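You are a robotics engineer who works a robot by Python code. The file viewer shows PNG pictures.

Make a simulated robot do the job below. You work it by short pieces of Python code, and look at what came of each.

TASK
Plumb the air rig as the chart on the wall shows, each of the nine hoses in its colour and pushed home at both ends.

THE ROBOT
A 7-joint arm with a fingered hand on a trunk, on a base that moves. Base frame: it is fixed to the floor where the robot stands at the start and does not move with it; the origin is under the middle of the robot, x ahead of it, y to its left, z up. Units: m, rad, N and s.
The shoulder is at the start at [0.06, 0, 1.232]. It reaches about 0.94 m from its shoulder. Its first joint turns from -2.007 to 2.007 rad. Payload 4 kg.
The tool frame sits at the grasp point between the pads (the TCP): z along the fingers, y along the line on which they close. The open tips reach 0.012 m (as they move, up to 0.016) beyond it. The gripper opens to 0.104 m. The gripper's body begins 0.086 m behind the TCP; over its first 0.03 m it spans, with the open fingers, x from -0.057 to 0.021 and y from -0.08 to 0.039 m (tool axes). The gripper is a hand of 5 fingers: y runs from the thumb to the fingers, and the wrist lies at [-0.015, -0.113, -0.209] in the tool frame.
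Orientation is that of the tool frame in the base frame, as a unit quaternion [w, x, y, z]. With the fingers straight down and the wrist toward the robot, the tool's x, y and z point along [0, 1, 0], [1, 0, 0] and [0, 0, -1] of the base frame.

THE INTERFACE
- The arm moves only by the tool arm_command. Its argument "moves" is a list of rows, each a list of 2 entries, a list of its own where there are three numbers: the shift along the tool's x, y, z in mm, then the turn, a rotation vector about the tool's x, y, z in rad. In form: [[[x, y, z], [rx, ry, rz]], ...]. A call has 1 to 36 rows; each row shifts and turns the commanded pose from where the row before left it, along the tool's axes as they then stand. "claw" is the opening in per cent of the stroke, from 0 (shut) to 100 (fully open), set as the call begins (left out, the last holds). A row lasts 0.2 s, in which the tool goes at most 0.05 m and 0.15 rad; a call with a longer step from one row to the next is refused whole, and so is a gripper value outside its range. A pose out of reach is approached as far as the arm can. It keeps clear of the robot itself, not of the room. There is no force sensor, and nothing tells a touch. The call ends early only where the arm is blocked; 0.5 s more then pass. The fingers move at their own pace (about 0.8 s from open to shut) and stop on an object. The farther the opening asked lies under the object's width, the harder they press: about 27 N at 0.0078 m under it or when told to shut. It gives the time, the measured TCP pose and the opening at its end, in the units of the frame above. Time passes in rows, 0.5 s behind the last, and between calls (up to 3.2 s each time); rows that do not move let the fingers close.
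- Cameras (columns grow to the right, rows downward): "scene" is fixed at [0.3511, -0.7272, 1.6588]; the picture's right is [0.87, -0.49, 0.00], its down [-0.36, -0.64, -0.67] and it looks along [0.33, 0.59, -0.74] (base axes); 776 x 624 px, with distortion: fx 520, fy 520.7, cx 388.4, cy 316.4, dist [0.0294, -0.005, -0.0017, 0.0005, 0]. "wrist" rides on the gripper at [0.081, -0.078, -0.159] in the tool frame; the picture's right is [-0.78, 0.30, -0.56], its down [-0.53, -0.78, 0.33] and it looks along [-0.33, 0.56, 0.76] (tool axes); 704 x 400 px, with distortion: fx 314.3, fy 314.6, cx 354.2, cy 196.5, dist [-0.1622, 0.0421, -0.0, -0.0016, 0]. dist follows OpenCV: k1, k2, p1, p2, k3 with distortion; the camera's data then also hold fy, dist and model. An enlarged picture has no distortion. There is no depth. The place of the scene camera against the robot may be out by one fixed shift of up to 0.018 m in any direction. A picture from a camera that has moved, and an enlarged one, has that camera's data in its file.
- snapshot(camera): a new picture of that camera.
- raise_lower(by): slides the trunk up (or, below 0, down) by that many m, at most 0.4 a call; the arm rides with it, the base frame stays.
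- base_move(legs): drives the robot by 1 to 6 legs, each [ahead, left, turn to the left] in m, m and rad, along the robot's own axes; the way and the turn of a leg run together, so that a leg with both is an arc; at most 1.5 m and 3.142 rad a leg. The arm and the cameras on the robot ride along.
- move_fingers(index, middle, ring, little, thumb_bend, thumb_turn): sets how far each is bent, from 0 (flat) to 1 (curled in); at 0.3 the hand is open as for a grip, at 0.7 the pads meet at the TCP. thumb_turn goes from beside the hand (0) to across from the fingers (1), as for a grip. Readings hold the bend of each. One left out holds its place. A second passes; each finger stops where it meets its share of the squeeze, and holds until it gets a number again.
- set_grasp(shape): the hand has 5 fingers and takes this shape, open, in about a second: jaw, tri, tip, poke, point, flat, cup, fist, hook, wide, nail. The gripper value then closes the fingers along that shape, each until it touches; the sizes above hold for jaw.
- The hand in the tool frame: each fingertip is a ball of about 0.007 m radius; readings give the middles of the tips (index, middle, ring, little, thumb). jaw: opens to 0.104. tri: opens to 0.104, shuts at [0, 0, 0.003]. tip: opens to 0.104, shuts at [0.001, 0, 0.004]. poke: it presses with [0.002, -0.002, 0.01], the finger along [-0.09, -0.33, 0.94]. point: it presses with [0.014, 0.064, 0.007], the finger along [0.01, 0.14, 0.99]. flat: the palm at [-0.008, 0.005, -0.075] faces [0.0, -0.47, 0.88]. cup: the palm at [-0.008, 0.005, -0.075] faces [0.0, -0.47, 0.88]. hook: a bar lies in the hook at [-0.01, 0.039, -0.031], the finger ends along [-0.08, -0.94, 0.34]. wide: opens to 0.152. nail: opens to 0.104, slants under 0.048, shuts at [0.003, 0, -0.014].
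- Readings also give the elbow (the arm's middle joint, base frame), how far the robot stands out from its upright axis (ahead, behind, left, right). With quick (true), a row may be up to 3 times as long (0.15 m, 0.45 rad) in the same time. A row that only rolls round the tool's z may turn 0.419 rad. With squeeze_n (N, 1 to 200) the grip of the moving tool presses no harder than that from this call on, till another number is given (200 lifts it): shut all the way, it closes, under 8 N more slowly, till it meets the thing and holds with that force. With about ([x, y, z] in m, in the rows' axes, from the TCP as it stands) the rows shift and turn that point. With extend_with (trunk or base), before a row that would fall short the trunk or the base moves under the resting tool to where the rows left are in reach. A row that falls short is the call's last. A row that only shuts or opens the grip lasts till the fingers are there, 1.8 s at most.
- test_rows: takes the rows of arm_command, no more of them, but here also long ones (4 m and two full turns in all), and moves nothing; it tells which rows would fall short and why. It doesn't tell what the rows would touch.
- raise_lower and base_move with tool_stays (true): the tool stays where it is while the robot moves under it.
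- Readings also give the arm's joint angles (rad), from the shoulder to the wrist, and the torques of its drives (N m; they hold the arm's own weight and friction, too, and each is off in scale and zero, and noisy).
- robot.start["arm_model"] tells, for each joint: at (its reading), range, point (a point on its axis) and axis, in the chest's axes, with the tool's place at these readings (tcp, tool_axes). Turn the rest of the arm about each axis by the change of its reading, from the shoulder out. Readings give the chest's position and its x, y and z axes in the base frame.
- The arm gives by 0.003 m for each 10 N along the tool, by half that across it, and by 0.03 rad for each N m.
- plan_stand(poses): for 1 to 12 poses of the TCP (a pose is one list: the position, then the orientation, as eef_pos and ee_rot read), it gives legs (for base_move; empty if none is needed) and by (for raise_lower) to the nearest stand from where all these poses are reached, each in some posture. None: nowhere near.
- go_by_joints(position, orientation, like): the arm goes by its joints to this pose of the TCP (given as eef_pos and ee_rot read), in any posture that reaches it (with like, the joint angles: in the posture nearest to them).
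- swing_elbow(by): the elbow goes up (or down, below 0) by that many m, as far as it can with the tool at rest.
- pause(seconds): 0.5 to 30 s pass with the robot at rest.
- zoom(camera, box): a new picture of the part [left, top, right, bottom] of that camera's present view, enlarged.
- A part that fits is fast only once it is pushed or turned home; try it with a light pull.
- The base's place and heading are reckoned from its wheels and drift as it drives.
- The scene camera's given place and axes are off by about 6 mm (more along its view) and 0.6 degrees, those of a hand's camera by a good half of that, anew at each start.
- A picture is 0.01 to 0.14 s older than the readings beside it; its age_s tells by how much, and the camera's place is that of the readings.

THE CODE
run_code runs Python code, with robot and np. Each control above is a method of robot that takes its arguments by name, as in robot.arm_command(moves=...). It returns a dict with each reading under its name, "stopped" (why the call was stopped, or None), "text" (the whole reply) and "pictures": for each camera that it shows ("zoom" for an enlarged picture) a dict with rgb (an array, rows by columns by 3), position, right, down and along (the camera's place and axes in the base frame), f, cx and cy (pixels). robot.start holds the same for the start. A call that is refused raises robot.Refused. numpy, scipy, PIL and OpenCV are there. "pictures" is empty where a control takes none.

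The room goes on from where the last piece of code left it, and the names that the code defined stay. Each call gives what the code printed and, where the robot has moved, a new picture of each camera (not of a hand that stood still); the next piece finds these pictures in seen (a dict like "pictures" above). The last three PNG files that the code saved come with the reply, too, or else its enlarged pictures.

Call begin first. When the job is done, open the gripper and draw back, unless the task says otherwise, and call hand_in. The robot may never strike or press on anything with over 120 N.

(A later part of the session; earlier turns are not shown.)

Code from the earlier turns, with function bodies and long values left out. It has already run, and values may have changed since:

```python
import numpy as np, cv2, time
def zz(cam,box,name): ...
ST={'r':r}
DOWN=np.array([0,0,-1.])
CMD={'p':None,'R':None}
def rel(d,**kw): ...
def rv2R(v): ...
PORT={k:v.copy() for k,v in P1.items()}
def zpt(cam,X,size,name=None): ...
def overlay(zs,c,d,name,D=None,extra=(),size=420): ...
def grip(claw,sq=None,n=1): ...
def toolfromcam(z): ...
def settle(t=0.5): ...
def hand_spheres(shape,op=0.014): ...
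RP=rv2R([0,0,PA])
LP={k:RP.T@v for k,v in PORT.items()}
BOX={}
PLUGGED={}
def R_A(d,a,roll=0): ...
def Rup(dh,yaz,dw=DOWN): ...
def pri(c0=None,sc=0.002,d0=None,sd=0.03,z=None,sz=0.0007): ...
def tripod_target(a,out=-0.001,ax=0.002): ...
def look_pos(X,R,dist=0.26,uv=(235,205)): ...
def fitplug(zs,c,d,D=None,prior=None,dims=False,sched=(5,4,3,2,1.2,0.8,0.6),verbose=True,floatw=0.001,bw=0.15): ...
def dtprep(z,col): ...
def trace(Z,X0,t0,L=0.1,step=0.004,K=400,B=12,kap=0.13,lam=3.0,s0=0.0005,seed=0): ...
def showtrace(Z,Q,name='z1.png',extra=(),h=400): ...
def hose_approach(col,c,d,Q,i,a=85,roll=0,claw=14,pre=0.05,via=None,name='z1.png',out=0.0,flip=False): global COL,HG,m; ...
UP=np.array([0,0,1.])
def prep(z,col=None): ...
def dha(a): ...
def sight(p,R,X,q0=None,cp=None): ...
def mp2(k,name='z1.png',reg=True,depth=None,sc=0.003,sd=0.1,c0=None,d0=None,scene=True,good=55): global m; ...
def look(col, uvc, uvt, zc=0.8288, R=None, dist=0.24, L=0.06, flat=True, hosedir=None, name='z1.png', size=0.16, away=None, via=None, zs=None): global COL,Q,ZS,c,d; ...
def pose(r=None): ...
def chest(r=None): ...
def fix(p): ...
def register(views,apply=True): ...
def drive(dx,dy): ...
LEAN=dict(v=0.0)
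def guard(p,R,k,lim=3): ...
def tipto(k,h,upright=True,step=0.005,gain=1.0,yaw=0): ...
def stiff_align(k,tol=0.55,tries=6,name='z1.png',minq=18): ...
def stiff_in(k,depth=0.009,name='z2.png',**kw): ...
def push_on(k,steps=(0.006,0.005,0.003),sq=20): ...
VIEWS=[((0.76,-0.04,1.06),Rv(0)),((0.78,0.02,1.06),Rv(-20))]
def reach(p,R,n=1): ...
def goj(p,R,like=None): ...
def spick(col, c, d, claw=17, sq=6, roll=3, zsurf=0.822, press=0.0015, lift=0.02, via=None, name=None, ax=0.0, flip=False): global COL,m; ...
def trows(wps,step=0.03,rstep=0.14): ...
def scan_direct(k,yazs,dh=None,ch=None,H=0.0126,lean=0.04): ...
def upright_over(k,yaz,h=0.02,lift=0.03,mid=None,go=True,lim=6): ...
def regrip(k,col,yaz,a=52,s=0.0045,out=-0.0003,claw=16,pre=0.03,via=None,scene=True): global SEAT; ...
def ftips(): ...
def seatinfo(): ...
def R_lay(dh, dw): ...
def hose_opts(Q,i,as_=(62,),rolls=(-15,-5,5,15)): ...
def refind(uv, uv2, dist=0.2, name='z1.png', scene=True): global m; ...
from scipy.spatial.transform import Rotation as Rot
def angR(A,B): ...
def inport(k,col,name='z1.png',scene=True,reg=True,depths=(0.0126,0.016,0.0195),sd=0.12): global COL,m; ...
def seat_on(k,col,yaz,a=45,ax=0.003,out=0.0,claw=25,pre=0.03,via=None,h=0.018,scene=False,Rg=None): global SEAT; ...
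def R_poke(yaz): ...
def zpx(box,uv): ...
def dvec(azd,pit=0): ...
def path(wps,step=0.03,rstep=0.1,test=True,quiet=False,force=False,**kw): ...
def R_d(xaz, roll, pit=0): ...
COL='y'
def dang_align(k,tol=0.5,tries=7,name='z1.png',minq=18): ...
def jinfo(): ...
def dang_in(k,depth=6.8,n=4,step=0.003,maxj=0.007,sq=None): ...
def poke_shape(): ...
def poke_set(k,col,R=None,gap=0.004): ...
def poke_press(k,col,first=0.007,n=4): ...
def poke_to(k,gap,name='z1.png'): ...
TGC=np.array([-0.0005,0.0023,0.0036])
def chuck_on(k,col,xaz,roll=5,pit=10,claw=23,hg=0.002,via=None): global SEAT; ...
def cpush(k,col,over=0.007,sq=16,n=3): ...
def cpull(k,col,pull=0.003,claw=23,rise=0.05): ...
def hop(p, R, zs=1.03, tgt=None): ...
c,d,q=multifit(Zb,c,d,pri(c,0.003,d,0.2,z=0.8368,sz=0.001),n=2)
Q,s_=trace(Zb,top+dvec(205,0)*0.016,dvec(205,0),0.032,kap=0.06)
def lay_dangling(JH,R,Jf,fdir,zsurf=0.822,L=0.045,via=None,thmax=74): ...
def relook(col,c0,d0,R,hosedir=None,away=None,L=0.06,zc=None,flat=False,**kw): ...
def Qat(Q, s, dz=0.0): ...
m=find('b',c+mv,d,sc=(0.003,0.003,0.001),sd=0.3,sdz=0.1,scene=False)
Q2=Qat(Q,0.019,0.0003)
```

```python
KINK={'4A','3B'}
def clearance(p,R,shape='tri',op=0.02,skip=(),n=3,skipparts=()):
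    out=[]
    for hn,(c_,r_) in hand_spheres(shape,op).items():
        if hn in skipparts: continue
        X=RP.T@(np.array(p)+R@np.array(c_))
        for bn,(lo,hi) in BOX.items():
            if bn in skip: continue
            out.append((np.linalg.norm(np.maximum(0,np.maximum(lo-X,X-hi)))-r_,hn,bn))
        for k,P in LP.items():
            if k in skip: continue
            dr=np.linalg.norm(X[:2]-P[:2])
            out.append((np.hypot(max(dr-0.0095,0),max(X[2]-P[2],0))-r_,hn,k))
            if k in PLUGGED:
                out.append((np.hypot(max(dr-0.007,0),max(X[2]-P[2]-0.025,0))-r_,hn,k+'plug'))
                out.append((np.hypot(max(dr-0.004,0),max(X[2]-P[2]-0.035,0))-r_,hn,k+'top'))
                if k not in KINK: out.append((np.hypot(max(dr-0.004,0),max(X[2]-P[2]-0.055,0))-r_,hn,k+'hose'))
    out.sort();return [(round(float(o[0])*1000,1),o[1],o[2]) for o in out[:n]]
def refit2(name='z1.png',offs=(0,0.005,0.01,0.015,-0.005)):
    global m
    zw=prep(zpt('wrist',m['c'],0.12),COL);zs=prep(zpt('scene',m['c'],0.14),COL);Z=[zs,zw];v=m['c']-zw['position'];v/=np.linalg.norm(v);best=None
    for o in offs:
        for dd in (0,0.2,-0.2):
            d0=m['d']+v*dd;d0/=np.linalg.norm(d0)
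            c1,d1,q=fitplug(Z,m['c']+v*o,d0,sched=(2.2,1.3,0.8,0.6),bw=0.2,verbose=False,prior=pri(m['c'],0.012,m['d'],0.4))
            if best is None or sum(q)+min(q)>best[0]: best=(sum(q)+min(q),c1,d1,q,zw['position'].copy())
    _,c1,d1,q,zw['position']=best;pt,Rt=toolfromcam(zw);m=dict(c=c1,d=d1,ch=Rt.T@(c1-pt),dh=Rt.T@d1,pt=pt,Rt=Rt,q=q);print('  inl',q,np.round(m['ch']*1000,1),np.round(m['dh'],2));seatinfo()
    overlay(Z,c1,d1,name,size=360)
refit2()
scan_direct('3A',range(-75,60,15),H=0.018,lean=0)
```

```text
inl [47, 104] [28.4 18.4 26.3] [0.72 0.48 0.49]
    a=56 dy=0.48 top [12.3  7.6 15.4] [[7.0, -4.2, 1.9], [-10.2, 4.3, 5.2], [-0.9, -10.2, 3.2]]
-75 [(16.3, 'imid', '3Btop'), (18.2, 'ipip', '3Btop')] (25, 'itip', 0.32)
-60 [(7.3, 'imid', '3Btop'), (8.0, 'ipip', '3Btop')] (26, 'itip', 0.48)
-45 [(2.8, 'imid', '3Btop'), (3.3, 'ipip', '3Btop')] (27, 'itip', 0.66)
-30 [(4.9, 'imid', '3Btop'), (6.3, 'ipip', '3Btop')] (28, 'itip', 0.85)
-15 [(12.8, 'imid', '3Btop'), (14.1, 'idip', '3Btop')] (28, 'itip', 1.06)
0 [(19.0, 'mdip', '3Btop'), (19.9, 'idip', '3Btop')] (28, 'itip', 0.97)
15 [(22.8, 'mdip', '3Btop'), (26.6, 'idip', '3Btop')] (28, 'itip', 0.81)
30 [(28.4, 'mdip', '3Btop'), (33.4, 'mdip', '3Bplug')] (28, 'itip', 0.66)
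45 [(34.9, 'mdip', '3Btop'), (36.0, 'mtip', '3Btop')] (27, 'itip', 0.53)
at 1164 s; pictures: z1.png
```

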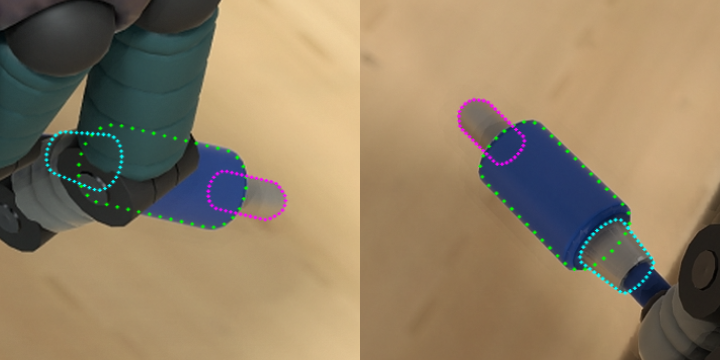

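```python
Ri=Rup(m['dh'],5);rv=Rot.from_matrix(Ri@CMD['R'].T).as_rotvec();print(np.degrees(np.linalg.norm(rv)))
mid=[(np.array([0.975,-0.28,0.96]),rv2R(rv*0.25)@CMD['R']),(np.array([0.92,-0.22,1.0]),rv2R(rv*0.7)@CMD['R'])]
upright_over('3A',5,h=0.025,lift=0.025,mid=mid)
mp2('3A');print(ftips())
```

```text
121.12560213447014
 entry clear [(21.1, 'mdip', '3Btop'), (22.5, 'idip', '3Btop'), (24.5, 'idip', '3Bplug')] sight (52, 'itip', 0.9)
 clear [(55.6, 'mtip', 'panel', 0.08), (79.2, 'ttip', '4Atop', 1.0), (59.5, 'idip', '3Btop', 0.75), (43.1, 'idip', '3Btop', 1.0)]
  t=1170.1 inl [88, 110] reg 5.2 [ 0.1  0.7 -1.3] hand [29.7 22.9 16.8] TIP [ 8.3 15.  28.7] tilt [ 5.6 10.5] open 0.0
[[7.0, -4.2, 1.9], [-10.7, 5.7, 4.1], [-0.9, -9.1, 2.6]]
at 1170 s; pictures: scene, wrist, z1.png
```

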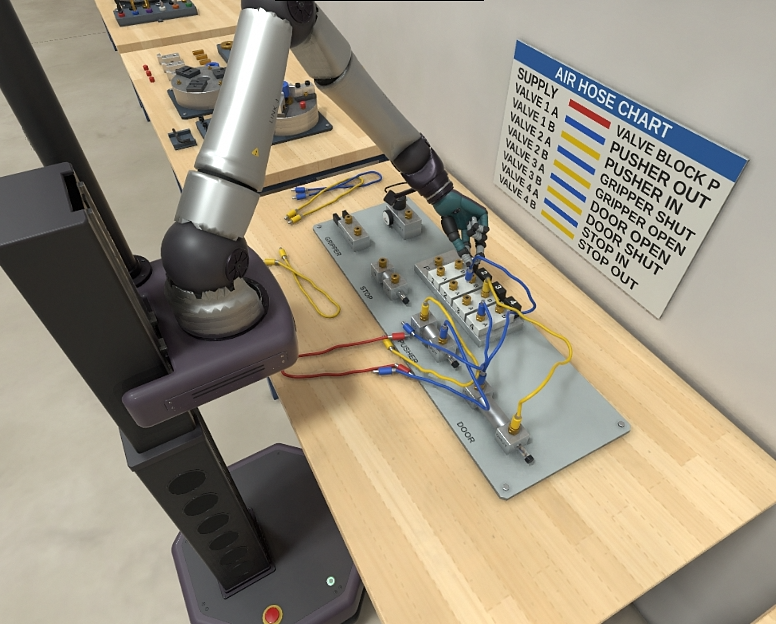

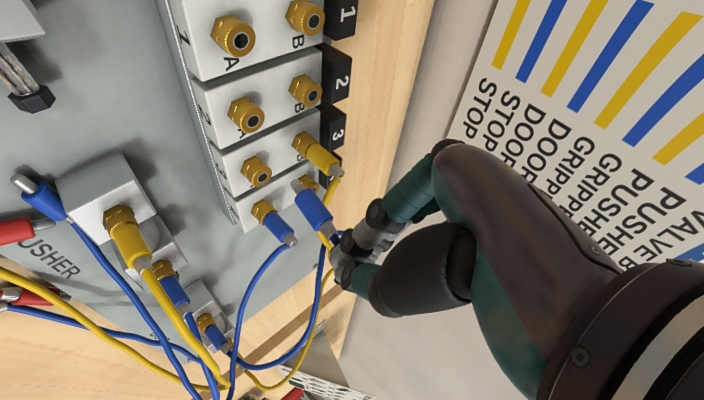

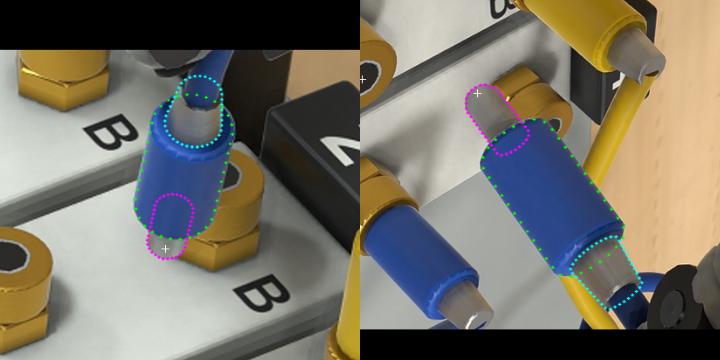

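```python
tipto('3A',0.014);mp2('3A',sc=0.002,sd=0.08)
ok=stiff_align('3A');print(ok)
if ok: stiff_in('3A')
```

```text
t=1171.8 inl [100, 112] reg 5.2 [ 0.2  0.1 -0.2] hand [29.7 23.8 16.7] TIP [ 0.1  1.1 13.3] tilt [0.9 1.5] open 0.0
  t=1173.2 inl [103, 106] reg 5.0 [-0.1  0.5 -1.5] hand [29.8 23.5 16.1] TIP [0.8 0.  4.8] tilt [0.8 1.4] open 0.0
  t=1174.5 inl [53, 67] reg 4.6 [ 0.1  0.5 -1.2] hand [31.2 24.3 16.3] TIP [ 0.4 -1.  -0.2] tilt [1.1 1.1] open 0.0
  t=1175.7 inl [95, 115] reg 4.8 [-0.2 -0.2  0.4] hand [30.  23.4 15.9] TIP [-0.3  0.1  3.9] tilt [0.9 1.5] open 0.0
  t=1176.6 inl [94, 105] reg 4.4 [-0.1  0.5 -1.5] hand [29.8 23.3 15.9] TIP [0.1 0.4 1.9] tilt [1.  1.5] open 0.0
True
  t=1179.0 inl [94, 101] reg 4.8 [ 0.5  0.8 -1.5] hand [28.3 23.2 14.4] TIP [ 0.1 -0.  -6.6] tilt [3.8 1.1] open 0.0
at 1179 s; pictures: scene, wrist, z1.png, z2.png
```

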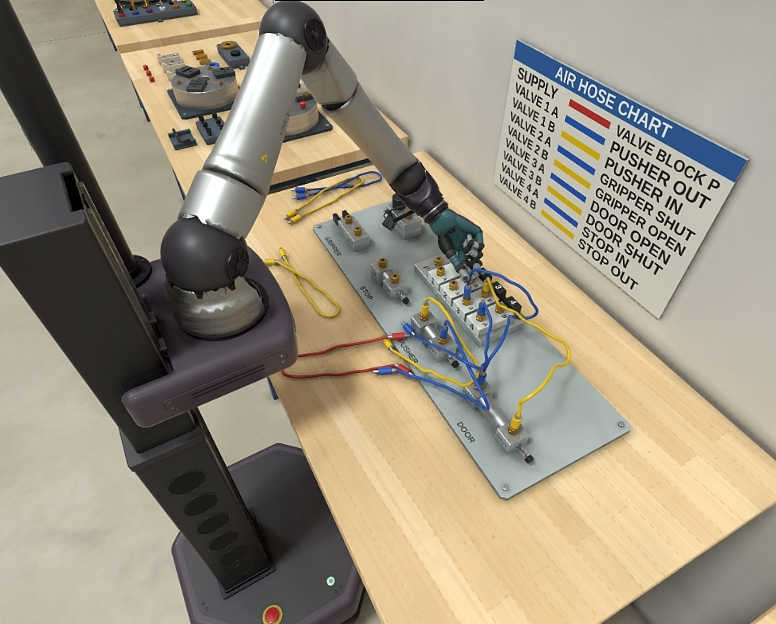

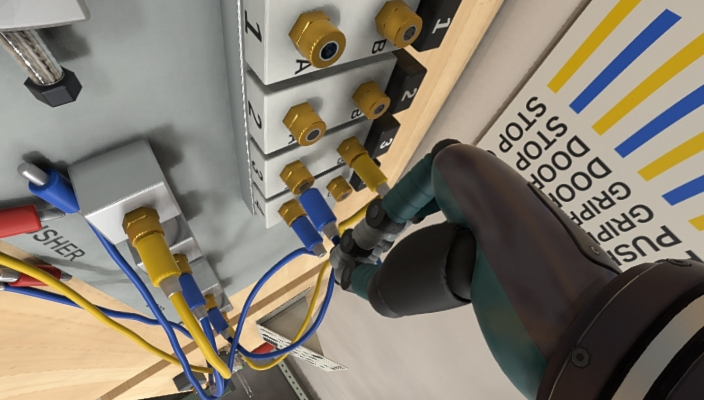

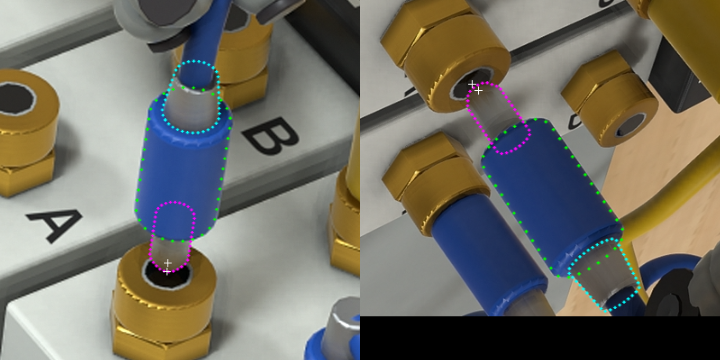

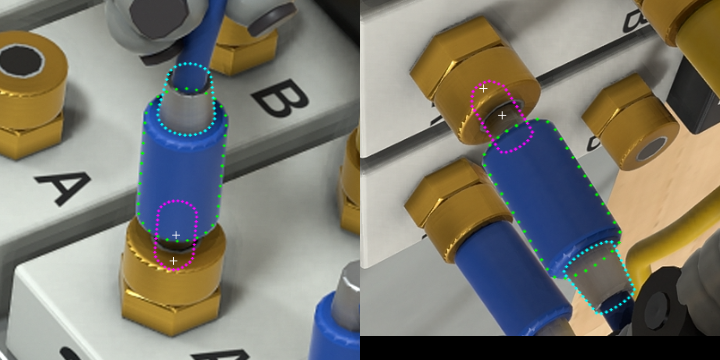

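```python
rel([m['d'][0]*0.035,m['d'][1]*0.035,-0.002],step=0.002,test=False,quiet=True);settle();mp2('3A','z1.png',sc=0.002,sd=0.1,good=45)
grip(26)
bz=CMD['R'][:,2].copy()
path([(CMD['p']-bz*0.015,None,0.006)],test=False,quiet=True);settle();zpt('wrist',PORT['3A']+UP*0.04,0.14,'z2.png')
inport('3A','b','z3.png',depths=(0.018,),sd=0.2)
```

```text
t=1180.2 inl [95, 101] reg 4.5 [ 0.2  0.3 -0.6] hand [28.7 21.7 15. ] TIP [ 0.1 -0.1 -7.6] tilt [0.4 0.2] open 0.0
  t=1183.3 inl [79, 95] reg 4.8 [0.9 0.4 0.2] hand [26.5 20.1 31.6] H 17.5 tilt [-0.4  4.2] open 0.0268
at 1183 s; pictures: scene, wrist, z1.png, z2.png, z3.png
```

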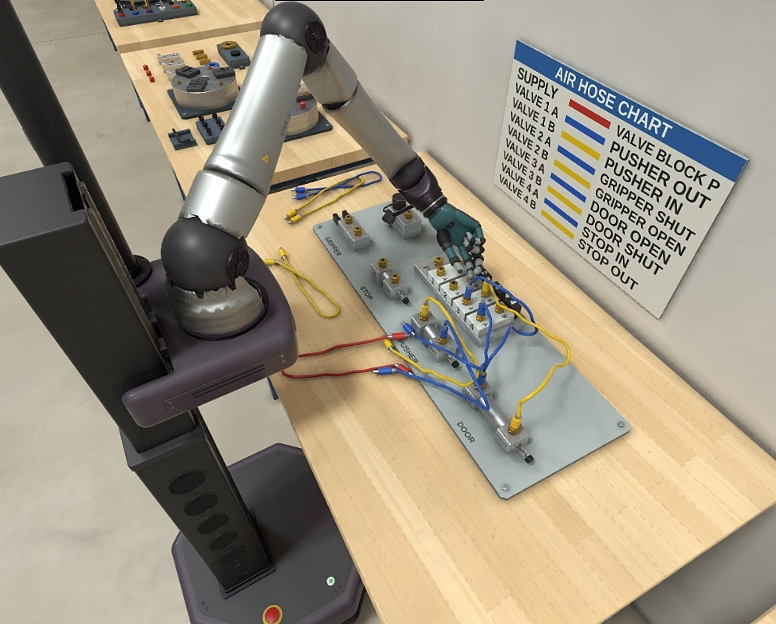

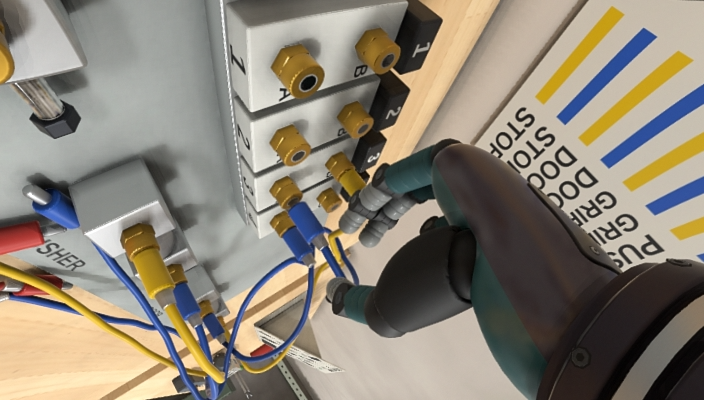

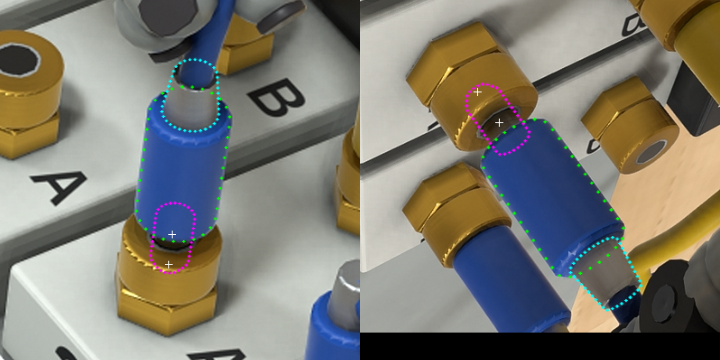

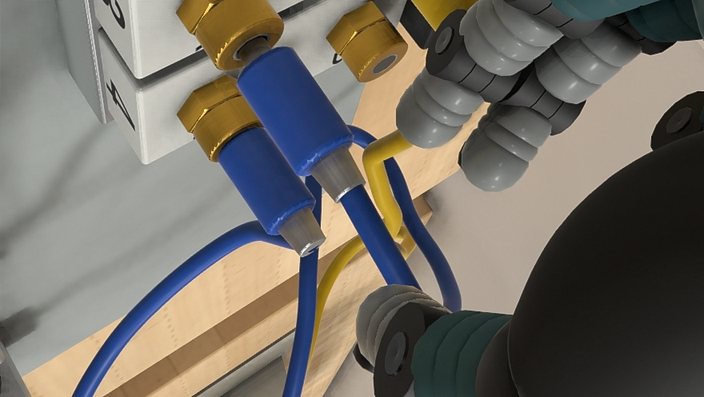

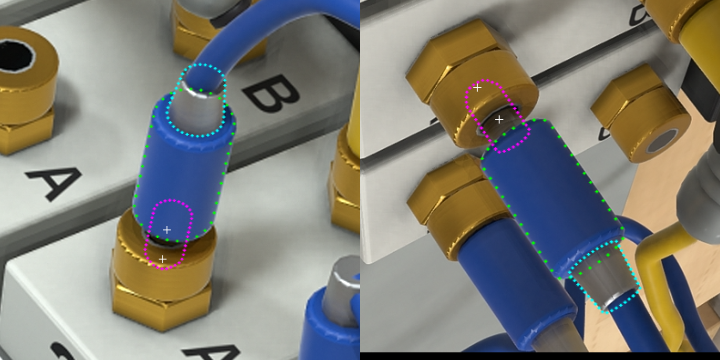

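```python
path([(CMD['p']-bz*0.012+UP*0.012,None,0.008),(CMD['p']-bz*0.012+UP*0.05,None,0.015)],test=False,quiet=True);settle()
inport('3A','b','z3.png',depths=(0.018,),sd=0.2)
Z=[dtprep(zpt('scene',PORT['3A']+[0.03,-0.04,0.03],0.2),'b'),dtprep(zpt('wrist',PORT['3A']+[0.03,-0.04,0.03],0.2),'b')]
Qh,s_=trace(Z,m['c']-m['d']*0.025,UP+[0.2,-0.2,0],0.10,kap=0.2);print(np.round((Qh[::3]-PORT['3A'])*1000));showtrace(Z,Qh,'z1.png',h=360)
def chuck_opts(k,xazs,rps=((3,10),(3,22))):
    for xaz in xazs:
        for roll,pit in rps:
            R=R_d(xaz,roll,pit);p=PORT[k]+UP*0.020-R@TGC
            print(xaz,roll,pit,clearance(p,R,op=0.024,n=1,skip=(k,)),clearance(p-UP*0.007,R,op=0.012,n=1,skip=(k,)),sight(p,R,PORT[k]+UP*0.003))
chuck_opts('3A',(105,120,135,150))
```

```text
t=1185.5 inl [92, 96] reg 3.7 [ 0.1  0.1 -0.2] hand [65.6 48.  57. ] H 17.4 tilt [-0.6  4. ] open 0.0268
[[  0.  -4.  41.]
 [  0.  -9.  52.]
 [  1. -14.  63.]
 [  2. -21.  73.]
 [  3. -31.  80.]
 [  6. -42.  81.]
 [ 10. -53.  80.]
 [ 14. -64.  79.]
 [ 20. -75.  78.]]
105 3 10 [(4.1, 'mdip', '3Bplug')] [(5.6, 'mdip', '3Bplug')] (0, 'ttip', 0.57)
105 3 22 [(5.6, 'mdip', '3Btop')] [(6.8, 'mdip', '3Bplug')] (0, 'ttip', 0.53)
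120 3 10 [(7.6, 'mdip', '3Bplug')] [(8.1, 'mdip', '3Bplug')] (-2, 'ttip', 0.61)
120 3 22 [(10.4, 'mdip', '3Bplug')] [(10.5, 'mdip', '3Bplug')] (-2, 'ttip', 0.53)
135 3 10 [(14.0, 'mdip', '3Bplug')] [(13.2, 'mdip', '3Bplug')] (-4, 'ttip', 0.68)
135 3 22 [(17.1, 'mdip', '3Bplug')] [(15.2, 'idip', '2A')] (-4, 'ttip', 0.57)
150 3 10 [(18.3, 'tdip', '4Atop')] [(16.7, 'idip', '2A')] (-4, 'ttip', 0.78)
150 3 22 [(18.6, 'idip', '2A')] [(14.0, 'idip', '2A')] (-4, 'ttip', 0.64)
at 1185 s; pictures: scene, wrist, z3.png, z1.png
```

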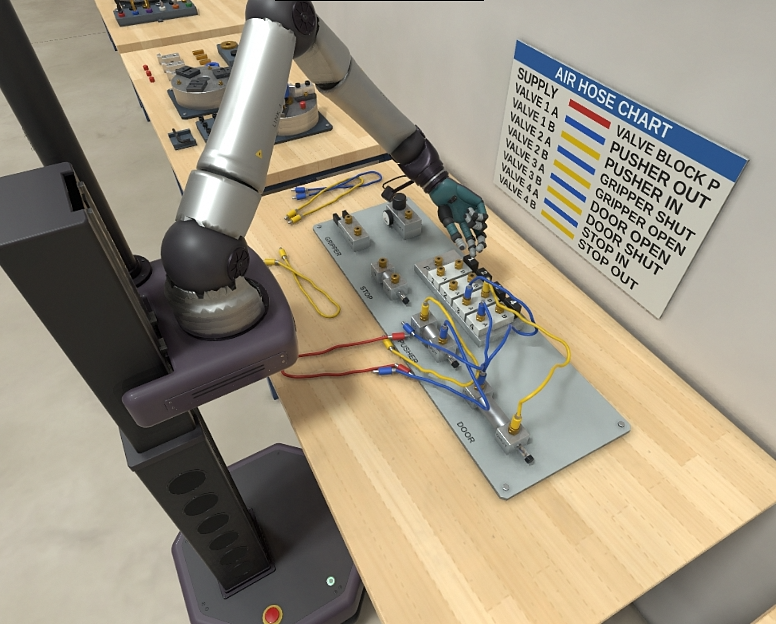

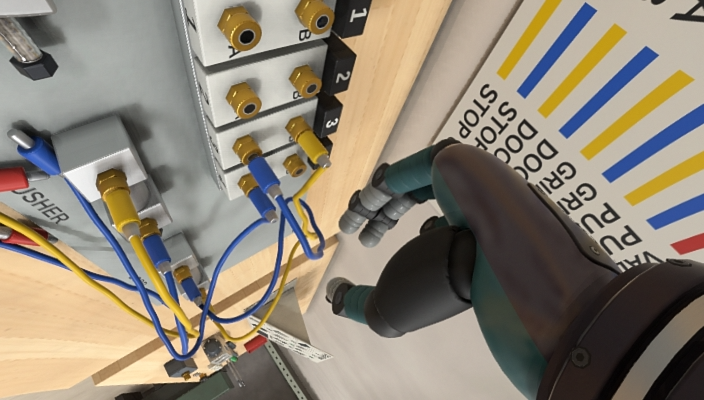

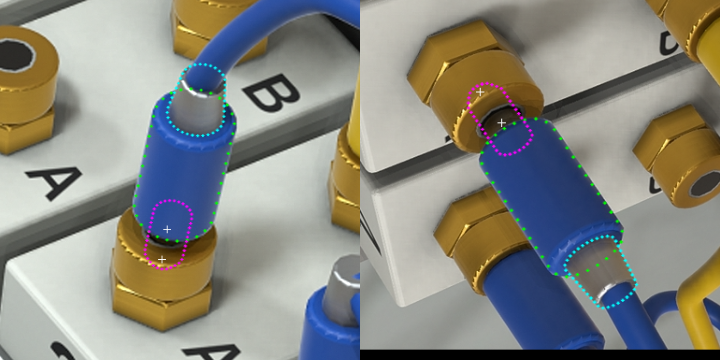

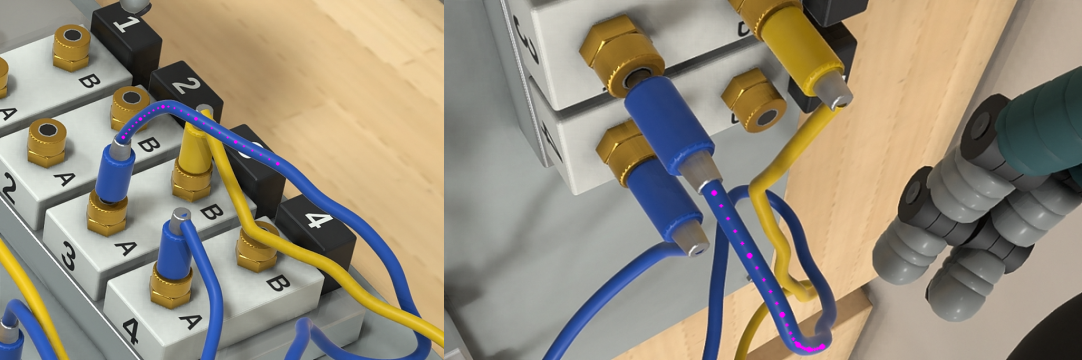

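```python
for a in (35,45):
  for yaz in (0,15,30,45):
    Rg=Rup(dha(a),yaz);tg=tripod_target(a,0,0.003)+[0,0.001,0];pg=PORT['3A']+UP*0.018-Rg@tg
    print(a,yaz,clearance(pg,Rg,op=0.025,skip=('3A',),n=2),clearance(pg-UP*0.007,Rg,op=0.012,skip=('3A',),n=2),sight(pg,Rg,PORT['3A']+UP*0.004))
```

```text
35 0 [(2.1, 'mdip', '3Btop'), (3.4, 'mdip', '3Bplug')] [(4.6, 'mdip', '3Bplug'), (7.3, 'mdip', '3Btop')] (3, 'ttip', 0.66)
35 15 [(5.2, 'mdip', '3Btop'), (5.7, 'mdip', '3Bplug')] [(6.5, 'mdip', '3Bplug'), (9.2, 'mdip', '3Btop')] (0, 'ttip', 0.56)
35 30 [(11.5, 'mdip', '3Bplug'), (12.2, 'mdip', '3Btop')] [(11.5, 'mdip', '3Bplug'), (14.3, 'mdip', '3Btop')] (-2, 'ttip', 0.5)
35 45 [(16.8, 'idip', '2A'), (17.2, 'mtip', '3Bplug')] [(12.1, 'idip', '2A'), (17.7, 'imid', '2A')] (-3, 'ttip', 0.49)
45 0 [(2.4, 'mdip', '3Btop'), (3.6, 'mdip', '3Bplug')] [(4.7, 'mdip', '3Bplug'), (7.5, 'mdip', '3Btop')] (3, 'ttip', 0.71)
45 15 [(6.9, 'mdip', '3Btop'), (7.0, 'mdip', '3Bplug')] [(7.9, 'mdip', '3Bplug'), (10.7, 'mdip', '3Btop')] (0, 'ttip', 0.58)
45 30 [(13.6, 'mdip', '3Bplug'), (14.5, 'mdip', '3Btop')] [(13.6, 'mdip', '3Bplug'), (15.1, 'idip', '2A')] (-2, 'ttip', 0.48)
45 45 [(14.6, 'idip', '2A'), (18.1, 'mtip', '3Bplug')] [(10.3, 'idip', '2A'), (13.5, 'imid', '2A')] (-3, 'ttip', None)
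at 1185 s; pictures: none, as the robot has not moved
```

```python
seat_on('3A','b',22,a=36,h=0.0175,claw=23,scene=True,via=[(CMD['p']+[0,0.01,0.0],None)])
```

```text
clear [(56.5, 'idip', '3Btop', 0.08), (22.2, 'itip', '2A', 1.0), (20.9, 'itip', '2A', 0.58), (8.3, 'mdip', '3Bplug', 1.0)]
  t=1188.7 inl [92, 80] reg 3.7 [ 0.2  0.7 -0.5] hand [-9.1  1.8 23.1] H 17.4 tilt [-0.3  4.2] open 0.0233
  t=1190.4 inl [75, 86] reg 3.7 [ 0.4  1.  -0.4] hand [ 1.6 -0.2  5.7] H 17.5 tilt [-0.4  3.9] open 0.0233
   e [-1.4  0.8  0.2]
  t=1191.6 inl [81, 75] reg 3.5 [0.9 1.3 0.3] hand [0.4 1.4 7.2] H 17.5 tilt [-0.4  3.9] open 0.0233
   e [ 0.8 -0.2 -0.3]
at 1192 s; pictures: scene, wrist, z1.png
```

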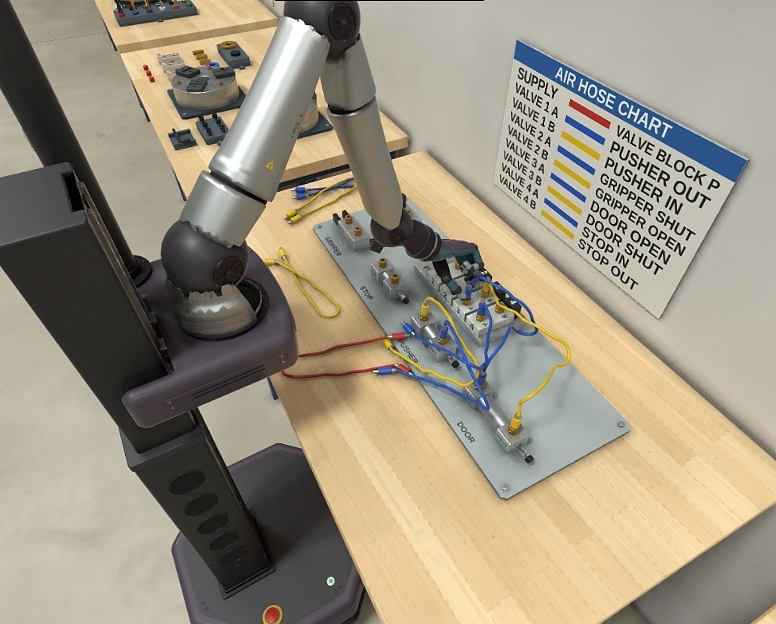

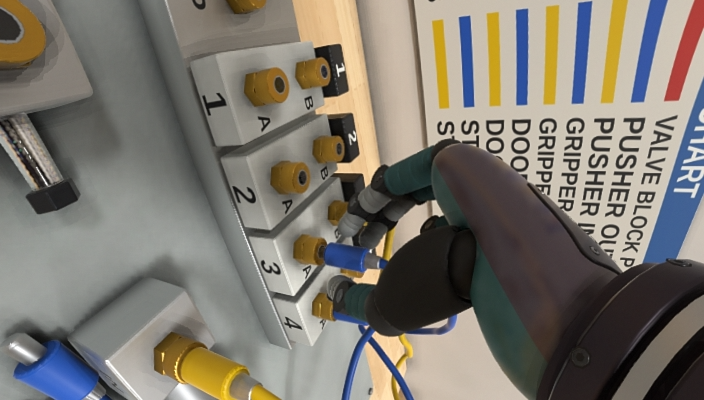

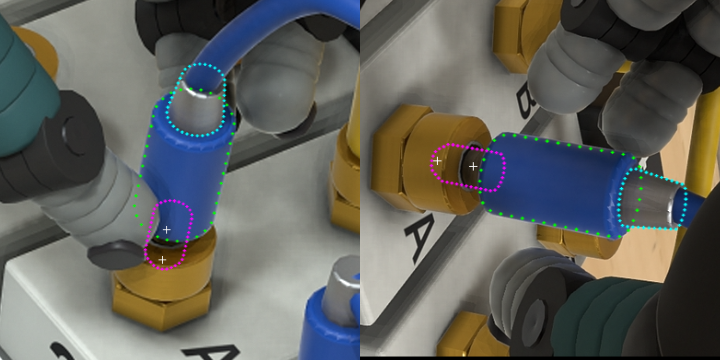

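```python
ok=cpush('3A','b');print(ok)
def cpull(k,col,pull=0.003,claw=23,rise=0.05,back=None):
    g=(pose()[0]-CMD['p'])[2];z0=pose()[0][2]
    rel(UP*(g+pull),step=0.004,test=False,quiet=True);settle();print('   pull: hand rose %.1f mm, give %.1f'%((pose()[0][2]-z0)*1000,(pose()[0]-CMD['p'])[2]*1000))
    rel(DOWN*(pull+0.001),step=0.004,test=False,quiet=True);grip(claw)
    if back: rel(-SEAT['ap']*back,step=0.01,test=False,quiet=True)
    rel(UP*rise,step=0.01,test=False,quiet=True);settle()
    inport(k,col,'z3.png',sd=0.1,depths=(0.0126,0.016))
    if m['h']<13.2: PLUGGED[k]=col
    print(PLUGGED)
if ok: cpull('3A','b',back=0.03,rise=0.03)
```

```text
[[9.0, 10.6, 3.4], [-8.8, 9.8, 4.2], [-0.1, -12.7, 3.0]] 0.0063
at [ 0.8802 -0.124   0.9067] err mm [1.  2.7 5.2] rad [ 0.001 -0.004 -0.006] open 0.0073
  t=1195.0 inl [63, 48] reg 3.1 [ 0.5  1.3 -0.5] hand [-0.7  0.1  4.2] H 12.1 tilt [-0.9 -0. ] open 0.008
    give [1.  2.8 4.9]
True
   pull: hand rose 1.6 mm, give -1.4
  t=1201.2 inl [94, 69] reg 3.2 [ 0.   0.3 -0.3] hand [ 2.4  1.  52.9] H 12.4 tilt [ 0.3 -0.3] open 0.0254
{'DO': 'b', 'DS': 'y', 'PI': 'y', 'PO': 'b', '4A': 'b', '3B': 'y', '3A': 'b'}
at 1201 s; pictures: scene, wrist, z1.png, z3.png
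```

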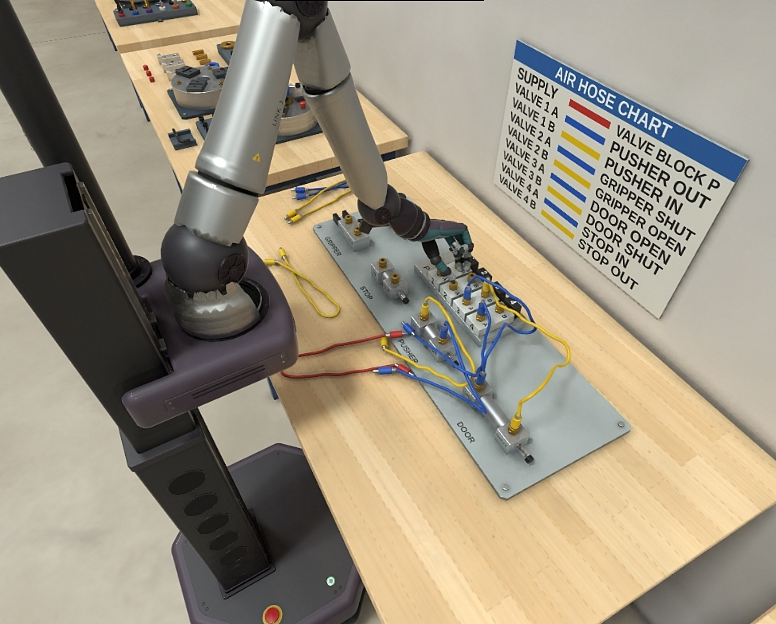

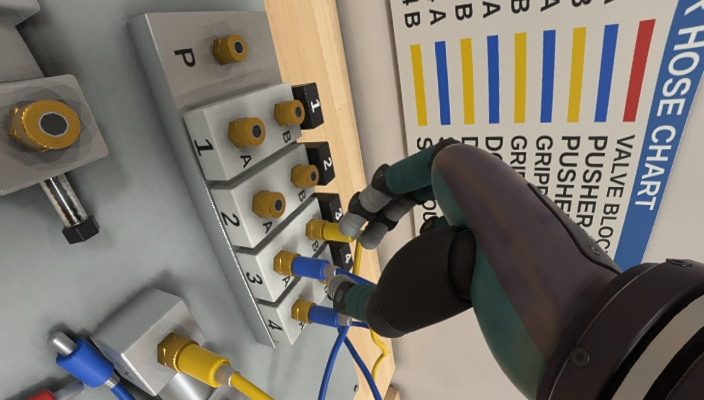

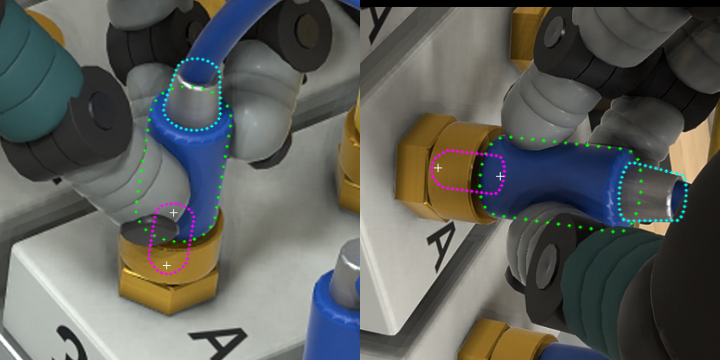

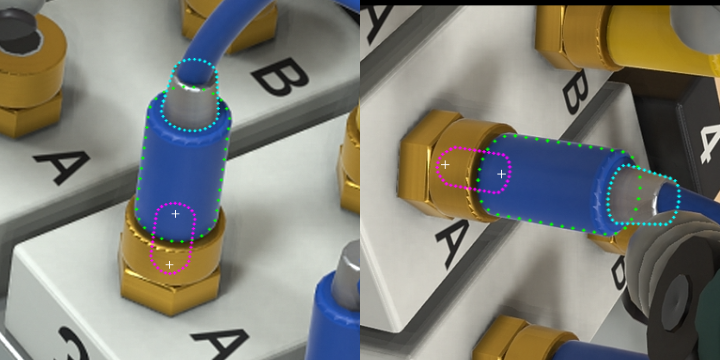

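```python
path([(CMD['p']+[0,0.02,0.09],None)],step=0.03,quiet=True)
R0=np.array([[0,1,0],[1,0,0],[0,0,-1.]])
hop([0.90,-0.08,1.06],R0)
drive(-0.13,0.13)
register(VIEWS);print(chest()[0],ST['r']['joint angles'])
zz('scene',(360,300,480,400),'z2.png');
```

```text
like [ 0.01  0.38  0.04  1.97 -0.18  0.15  0.19] 0.0
q [ 0.02  0.38  0.05  1.97 -0.22  0.15  0.23]
[0.2116, 0.026, 0.001] None
at [ 0.7574 -0.0405  1.0636] err mm [-2.6 -0.5  3.6] rad [ 0.001 -0.001 -0.002] open 0.0254
obs [8, 7] shift mm [-0.9  1.7] yaw mrad 1.5 max res 1.6
[0.2189 0.0279 1.19  ] [-0.344, 0.415, -0.354, 1.937, -0.452, 0.232, 0.824]
at 1211 s; pictures: scene, wrist, none.png, z2.png
```

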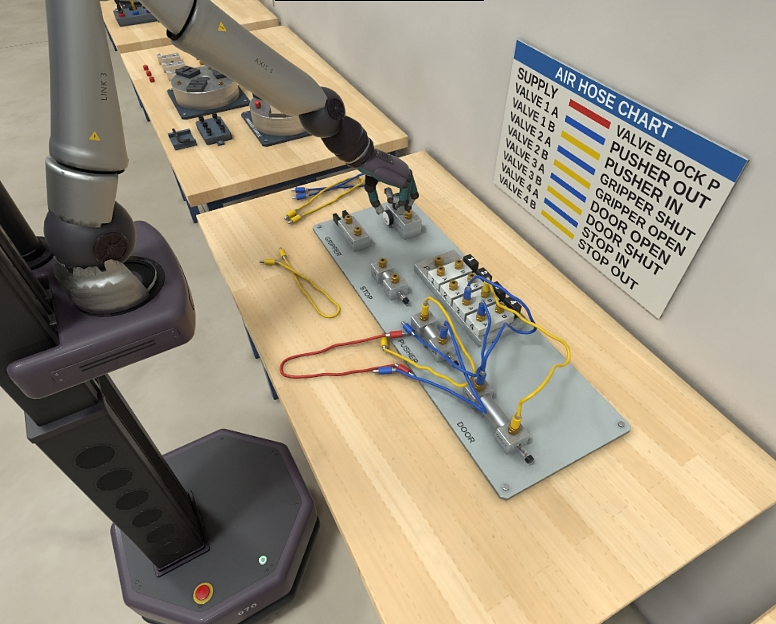

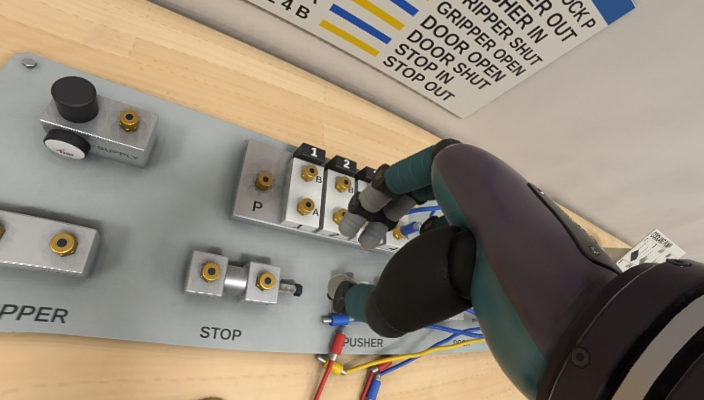

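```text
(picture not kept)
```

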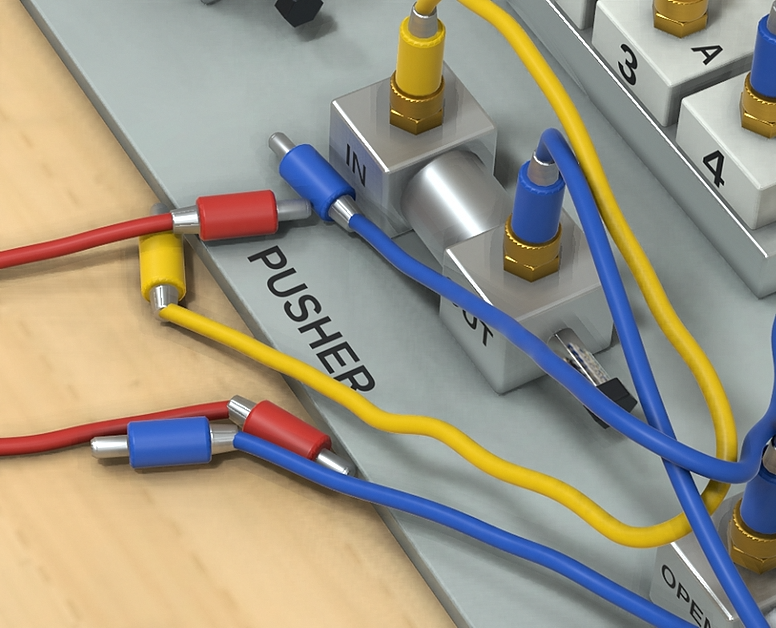

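```python
Rg=R_A(dvec(-5),90)
p=look_pos(np.array([0.70,-0.09,0.835]),Rg,0.24,uv=(255,200));print(p,reach(p,Rg,3))
zsr=dtprep(zpt('scene',np.array([0.70,-0.09,0.835]),0.16),'r')
hop(p,Rg,tgt=(p,Rg))
look('r',(397,333.5),(407,332),zc=0.837,R=Rg,flat=False,hosedir=-dvec(-12,3),L=0.08,zs=zsr)
print(np.round(Q[::2],4))
```

```text
[ 0.6419 -0.0571  0.8939] [(0.63, [-0.8, 1.0, -0.8, 2.0, 0.2, 0.5, 1.7]), (0.63, [-0.9, 1.2, -1.0, 2.0, 0.7, 0.6, 1.3])]
  like [-0.98  0.74 -1.13  2.05  0.02  0.75  1.6 ] 0.0
q [-0.98  0.74 -1.14  2.05  0.02  0.76  1.61]
 clear [(62.2, 'ttip', 'table', 1.0)]
c [ 0.7222 -0.101   0.8378] az -21 pitch -1 inl [93, 90] hose az -20 z [15.9 14.8 13.7 12.3 10.8  9.7  8.8  8.1  7.5  9.1 11.2] score [1.  1.  0.9 0.9 0.9 0.9 0.9 0.9 0.9 0.1 0.2]
[[ 0.6988 -0.0915  0.8379]
 [ 0.6914 -0.0887  0.8368]
 [ 0.6839 -0.0859  0.8357]
 [ 0.6766 -0.0832  0.8343]
 [ 0.6691 -0.0807  0.8328]
 [ 0.6617 -0.078   0.8317]
 [ 0.6542 -0.0753  0.8308]
 [ 0.6466 -0.0728  0.8301]
 [ 0.6391 -0.0703  0.8295]
 [ 0.6313 -0.0695  0.8311]
 [ 0.6236 -0.0686  0.8332]]
at 1215 s; pictures: scene, wrist, z1.png
```

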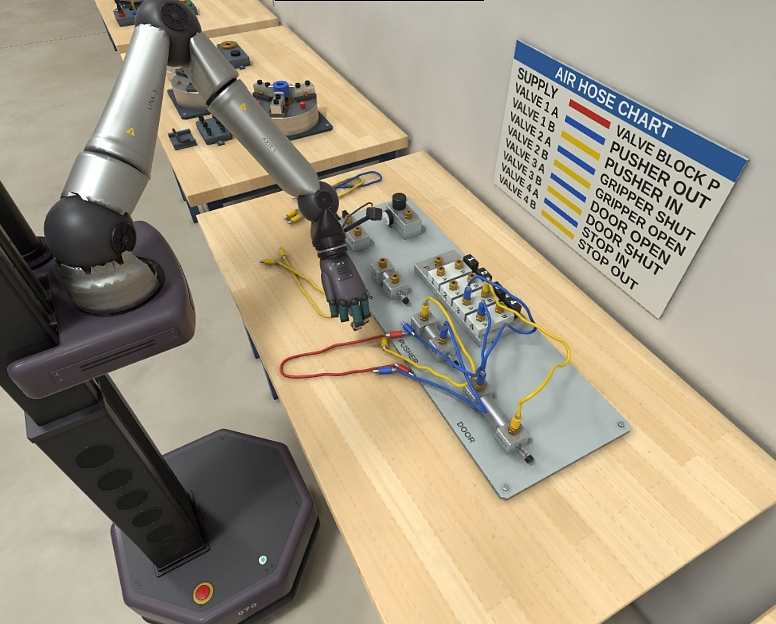

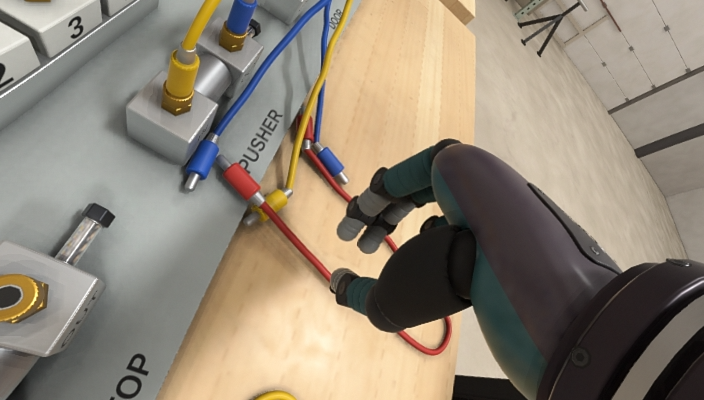

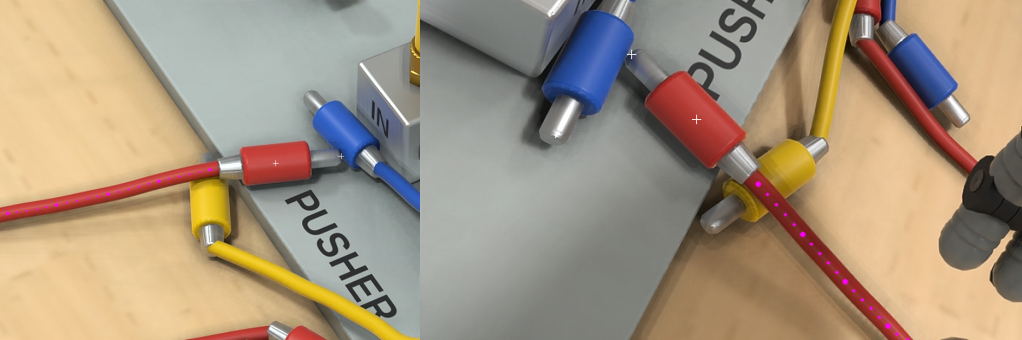

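```python
Q2=Qat(Q,0.026,0.0003)
hose_opts(Q2,3,as_=(72,78),rolls=(-4,0))
hose_approach('r',c,d,Q2,3,a=74,roll=-3,claw=11,pre=0.04)
```

```text
72 -4 [(2.1, 'mtip', 'table'), (3.5, 'ttip', 'table'), (10.1, 'itip', 'table')] 0.0 0.67 [-1.   1.5 -0.9  2.   0.8  0.3  1.9]
72 0 [(1.1, 'mtip', 'table'), (4.5, 'ttip', 'table'), (8.3, 'mdip', 'table')] 0.0 0.64 [-0.9  1.4 -0.9  2.   0.8  0.2  1.9]
78 -4 [(2.9, 'mtip', 'table'), (3.5, 'ttip', 'table'), (9.3, 'itip', 'table')] 0.0 0.71 [-0.9  1.5 -0.9  1.9  0.7  0.4  1.9]
78 0 [(1.9, 'mtip', 'table'), (4.5, 'ttip', 'table'), (8.3, 'itip', 'table')] 0.0 0.67 [-0.9  1.4 -0.9  2.   0.7  0.3  1.8]
 clear [(37.8, 'mtip', 'table', 1.0), (16.3, 'mtip', 'table', 1.0), (2.0, 'mtip', 'table', 1.0)]
  t=1217.5 locate score 1.00 inl [88] shift [-0.3 -0.5 -0.4] hand [45.9  2.3 37.4] a=62.1 dy=0.04
  t=1219.1 locate score 1.00 inl [85] shift [ 1.  -0.8  0.2] hand [43.9  1.5 22.7] a=62.9 dy=0.03
   e [-1.2 -0.8  0.3]
  t=1220.2 locate score 1.00 inl [83] shift [ 0.3 -1.3  0. ] hand [44.8  3.2 21.5] a=62.8 dy=0.01
   e [-0.4  0.9 -0.7]
at 1221 s; pictures: scene, wrist, z1.png
```

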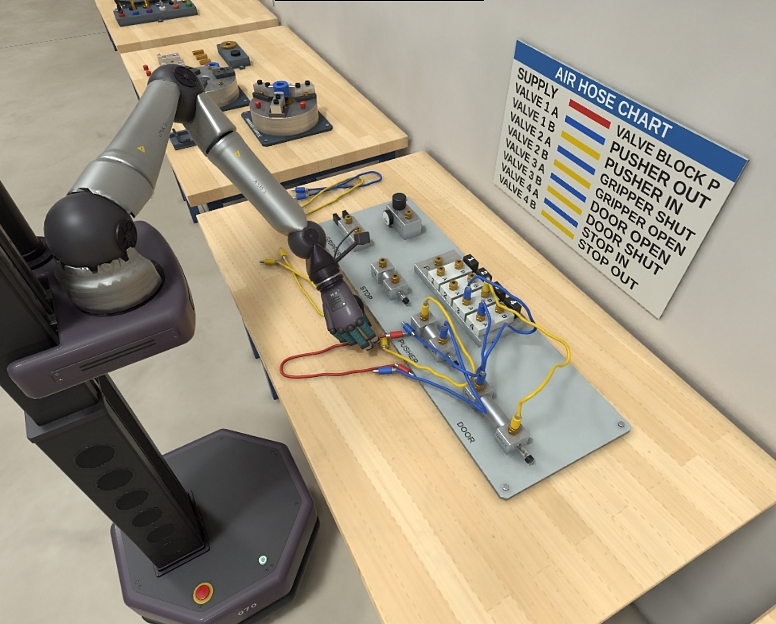

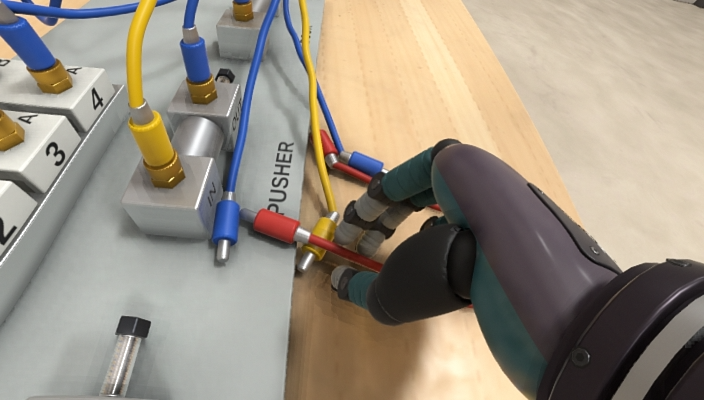

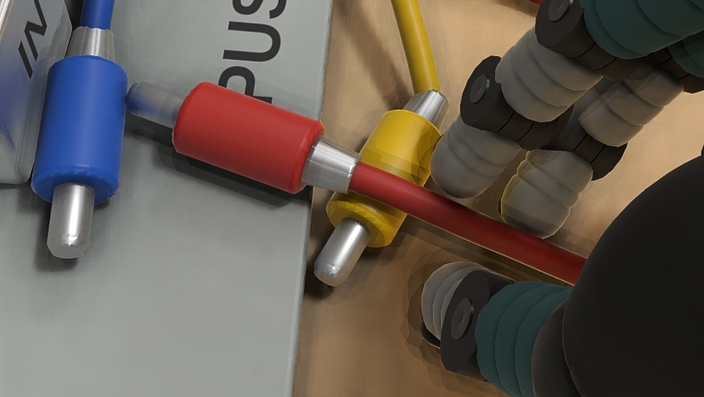

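```python
grip(0,sq=10);print(ftips());zpt('wrist',pose()[0]+pose()[1]@np.array([0.02,0.01,0.01]),0.13,'z1.png')
path([(CMD['p']+[-0.008,0.003,0.015],None,0.005),(CMD['p']+[-0.03,0.02,0.05],None,0.01)],test=False);settle();print(ftips())
zpt('wrist',pose()[0]+pose()[1]@np.array([0.02,0.01,0.02]),0.13,'z2.png');zpt('scene',pose()[0],0.2,'z3.png');
```

```text
[[9.9, 4.5, 4.6], [-7.7, 7.0, 5.3], [0.6, -10.3, 5.4]]
at [ 0.6461 -0.0625  0.8882] err mm [ 1.7 -1.1 -0.5] rad [ 0.003 -0.001  0.007] open 0.0
[[7.9, 2.5, 3.4], [-7.8, 6.3, 4.7], [0.0, -10.5, 4.3]]
at 1227 s; pictures: scene, wrist, z1.png, z2.png, z3.png
```

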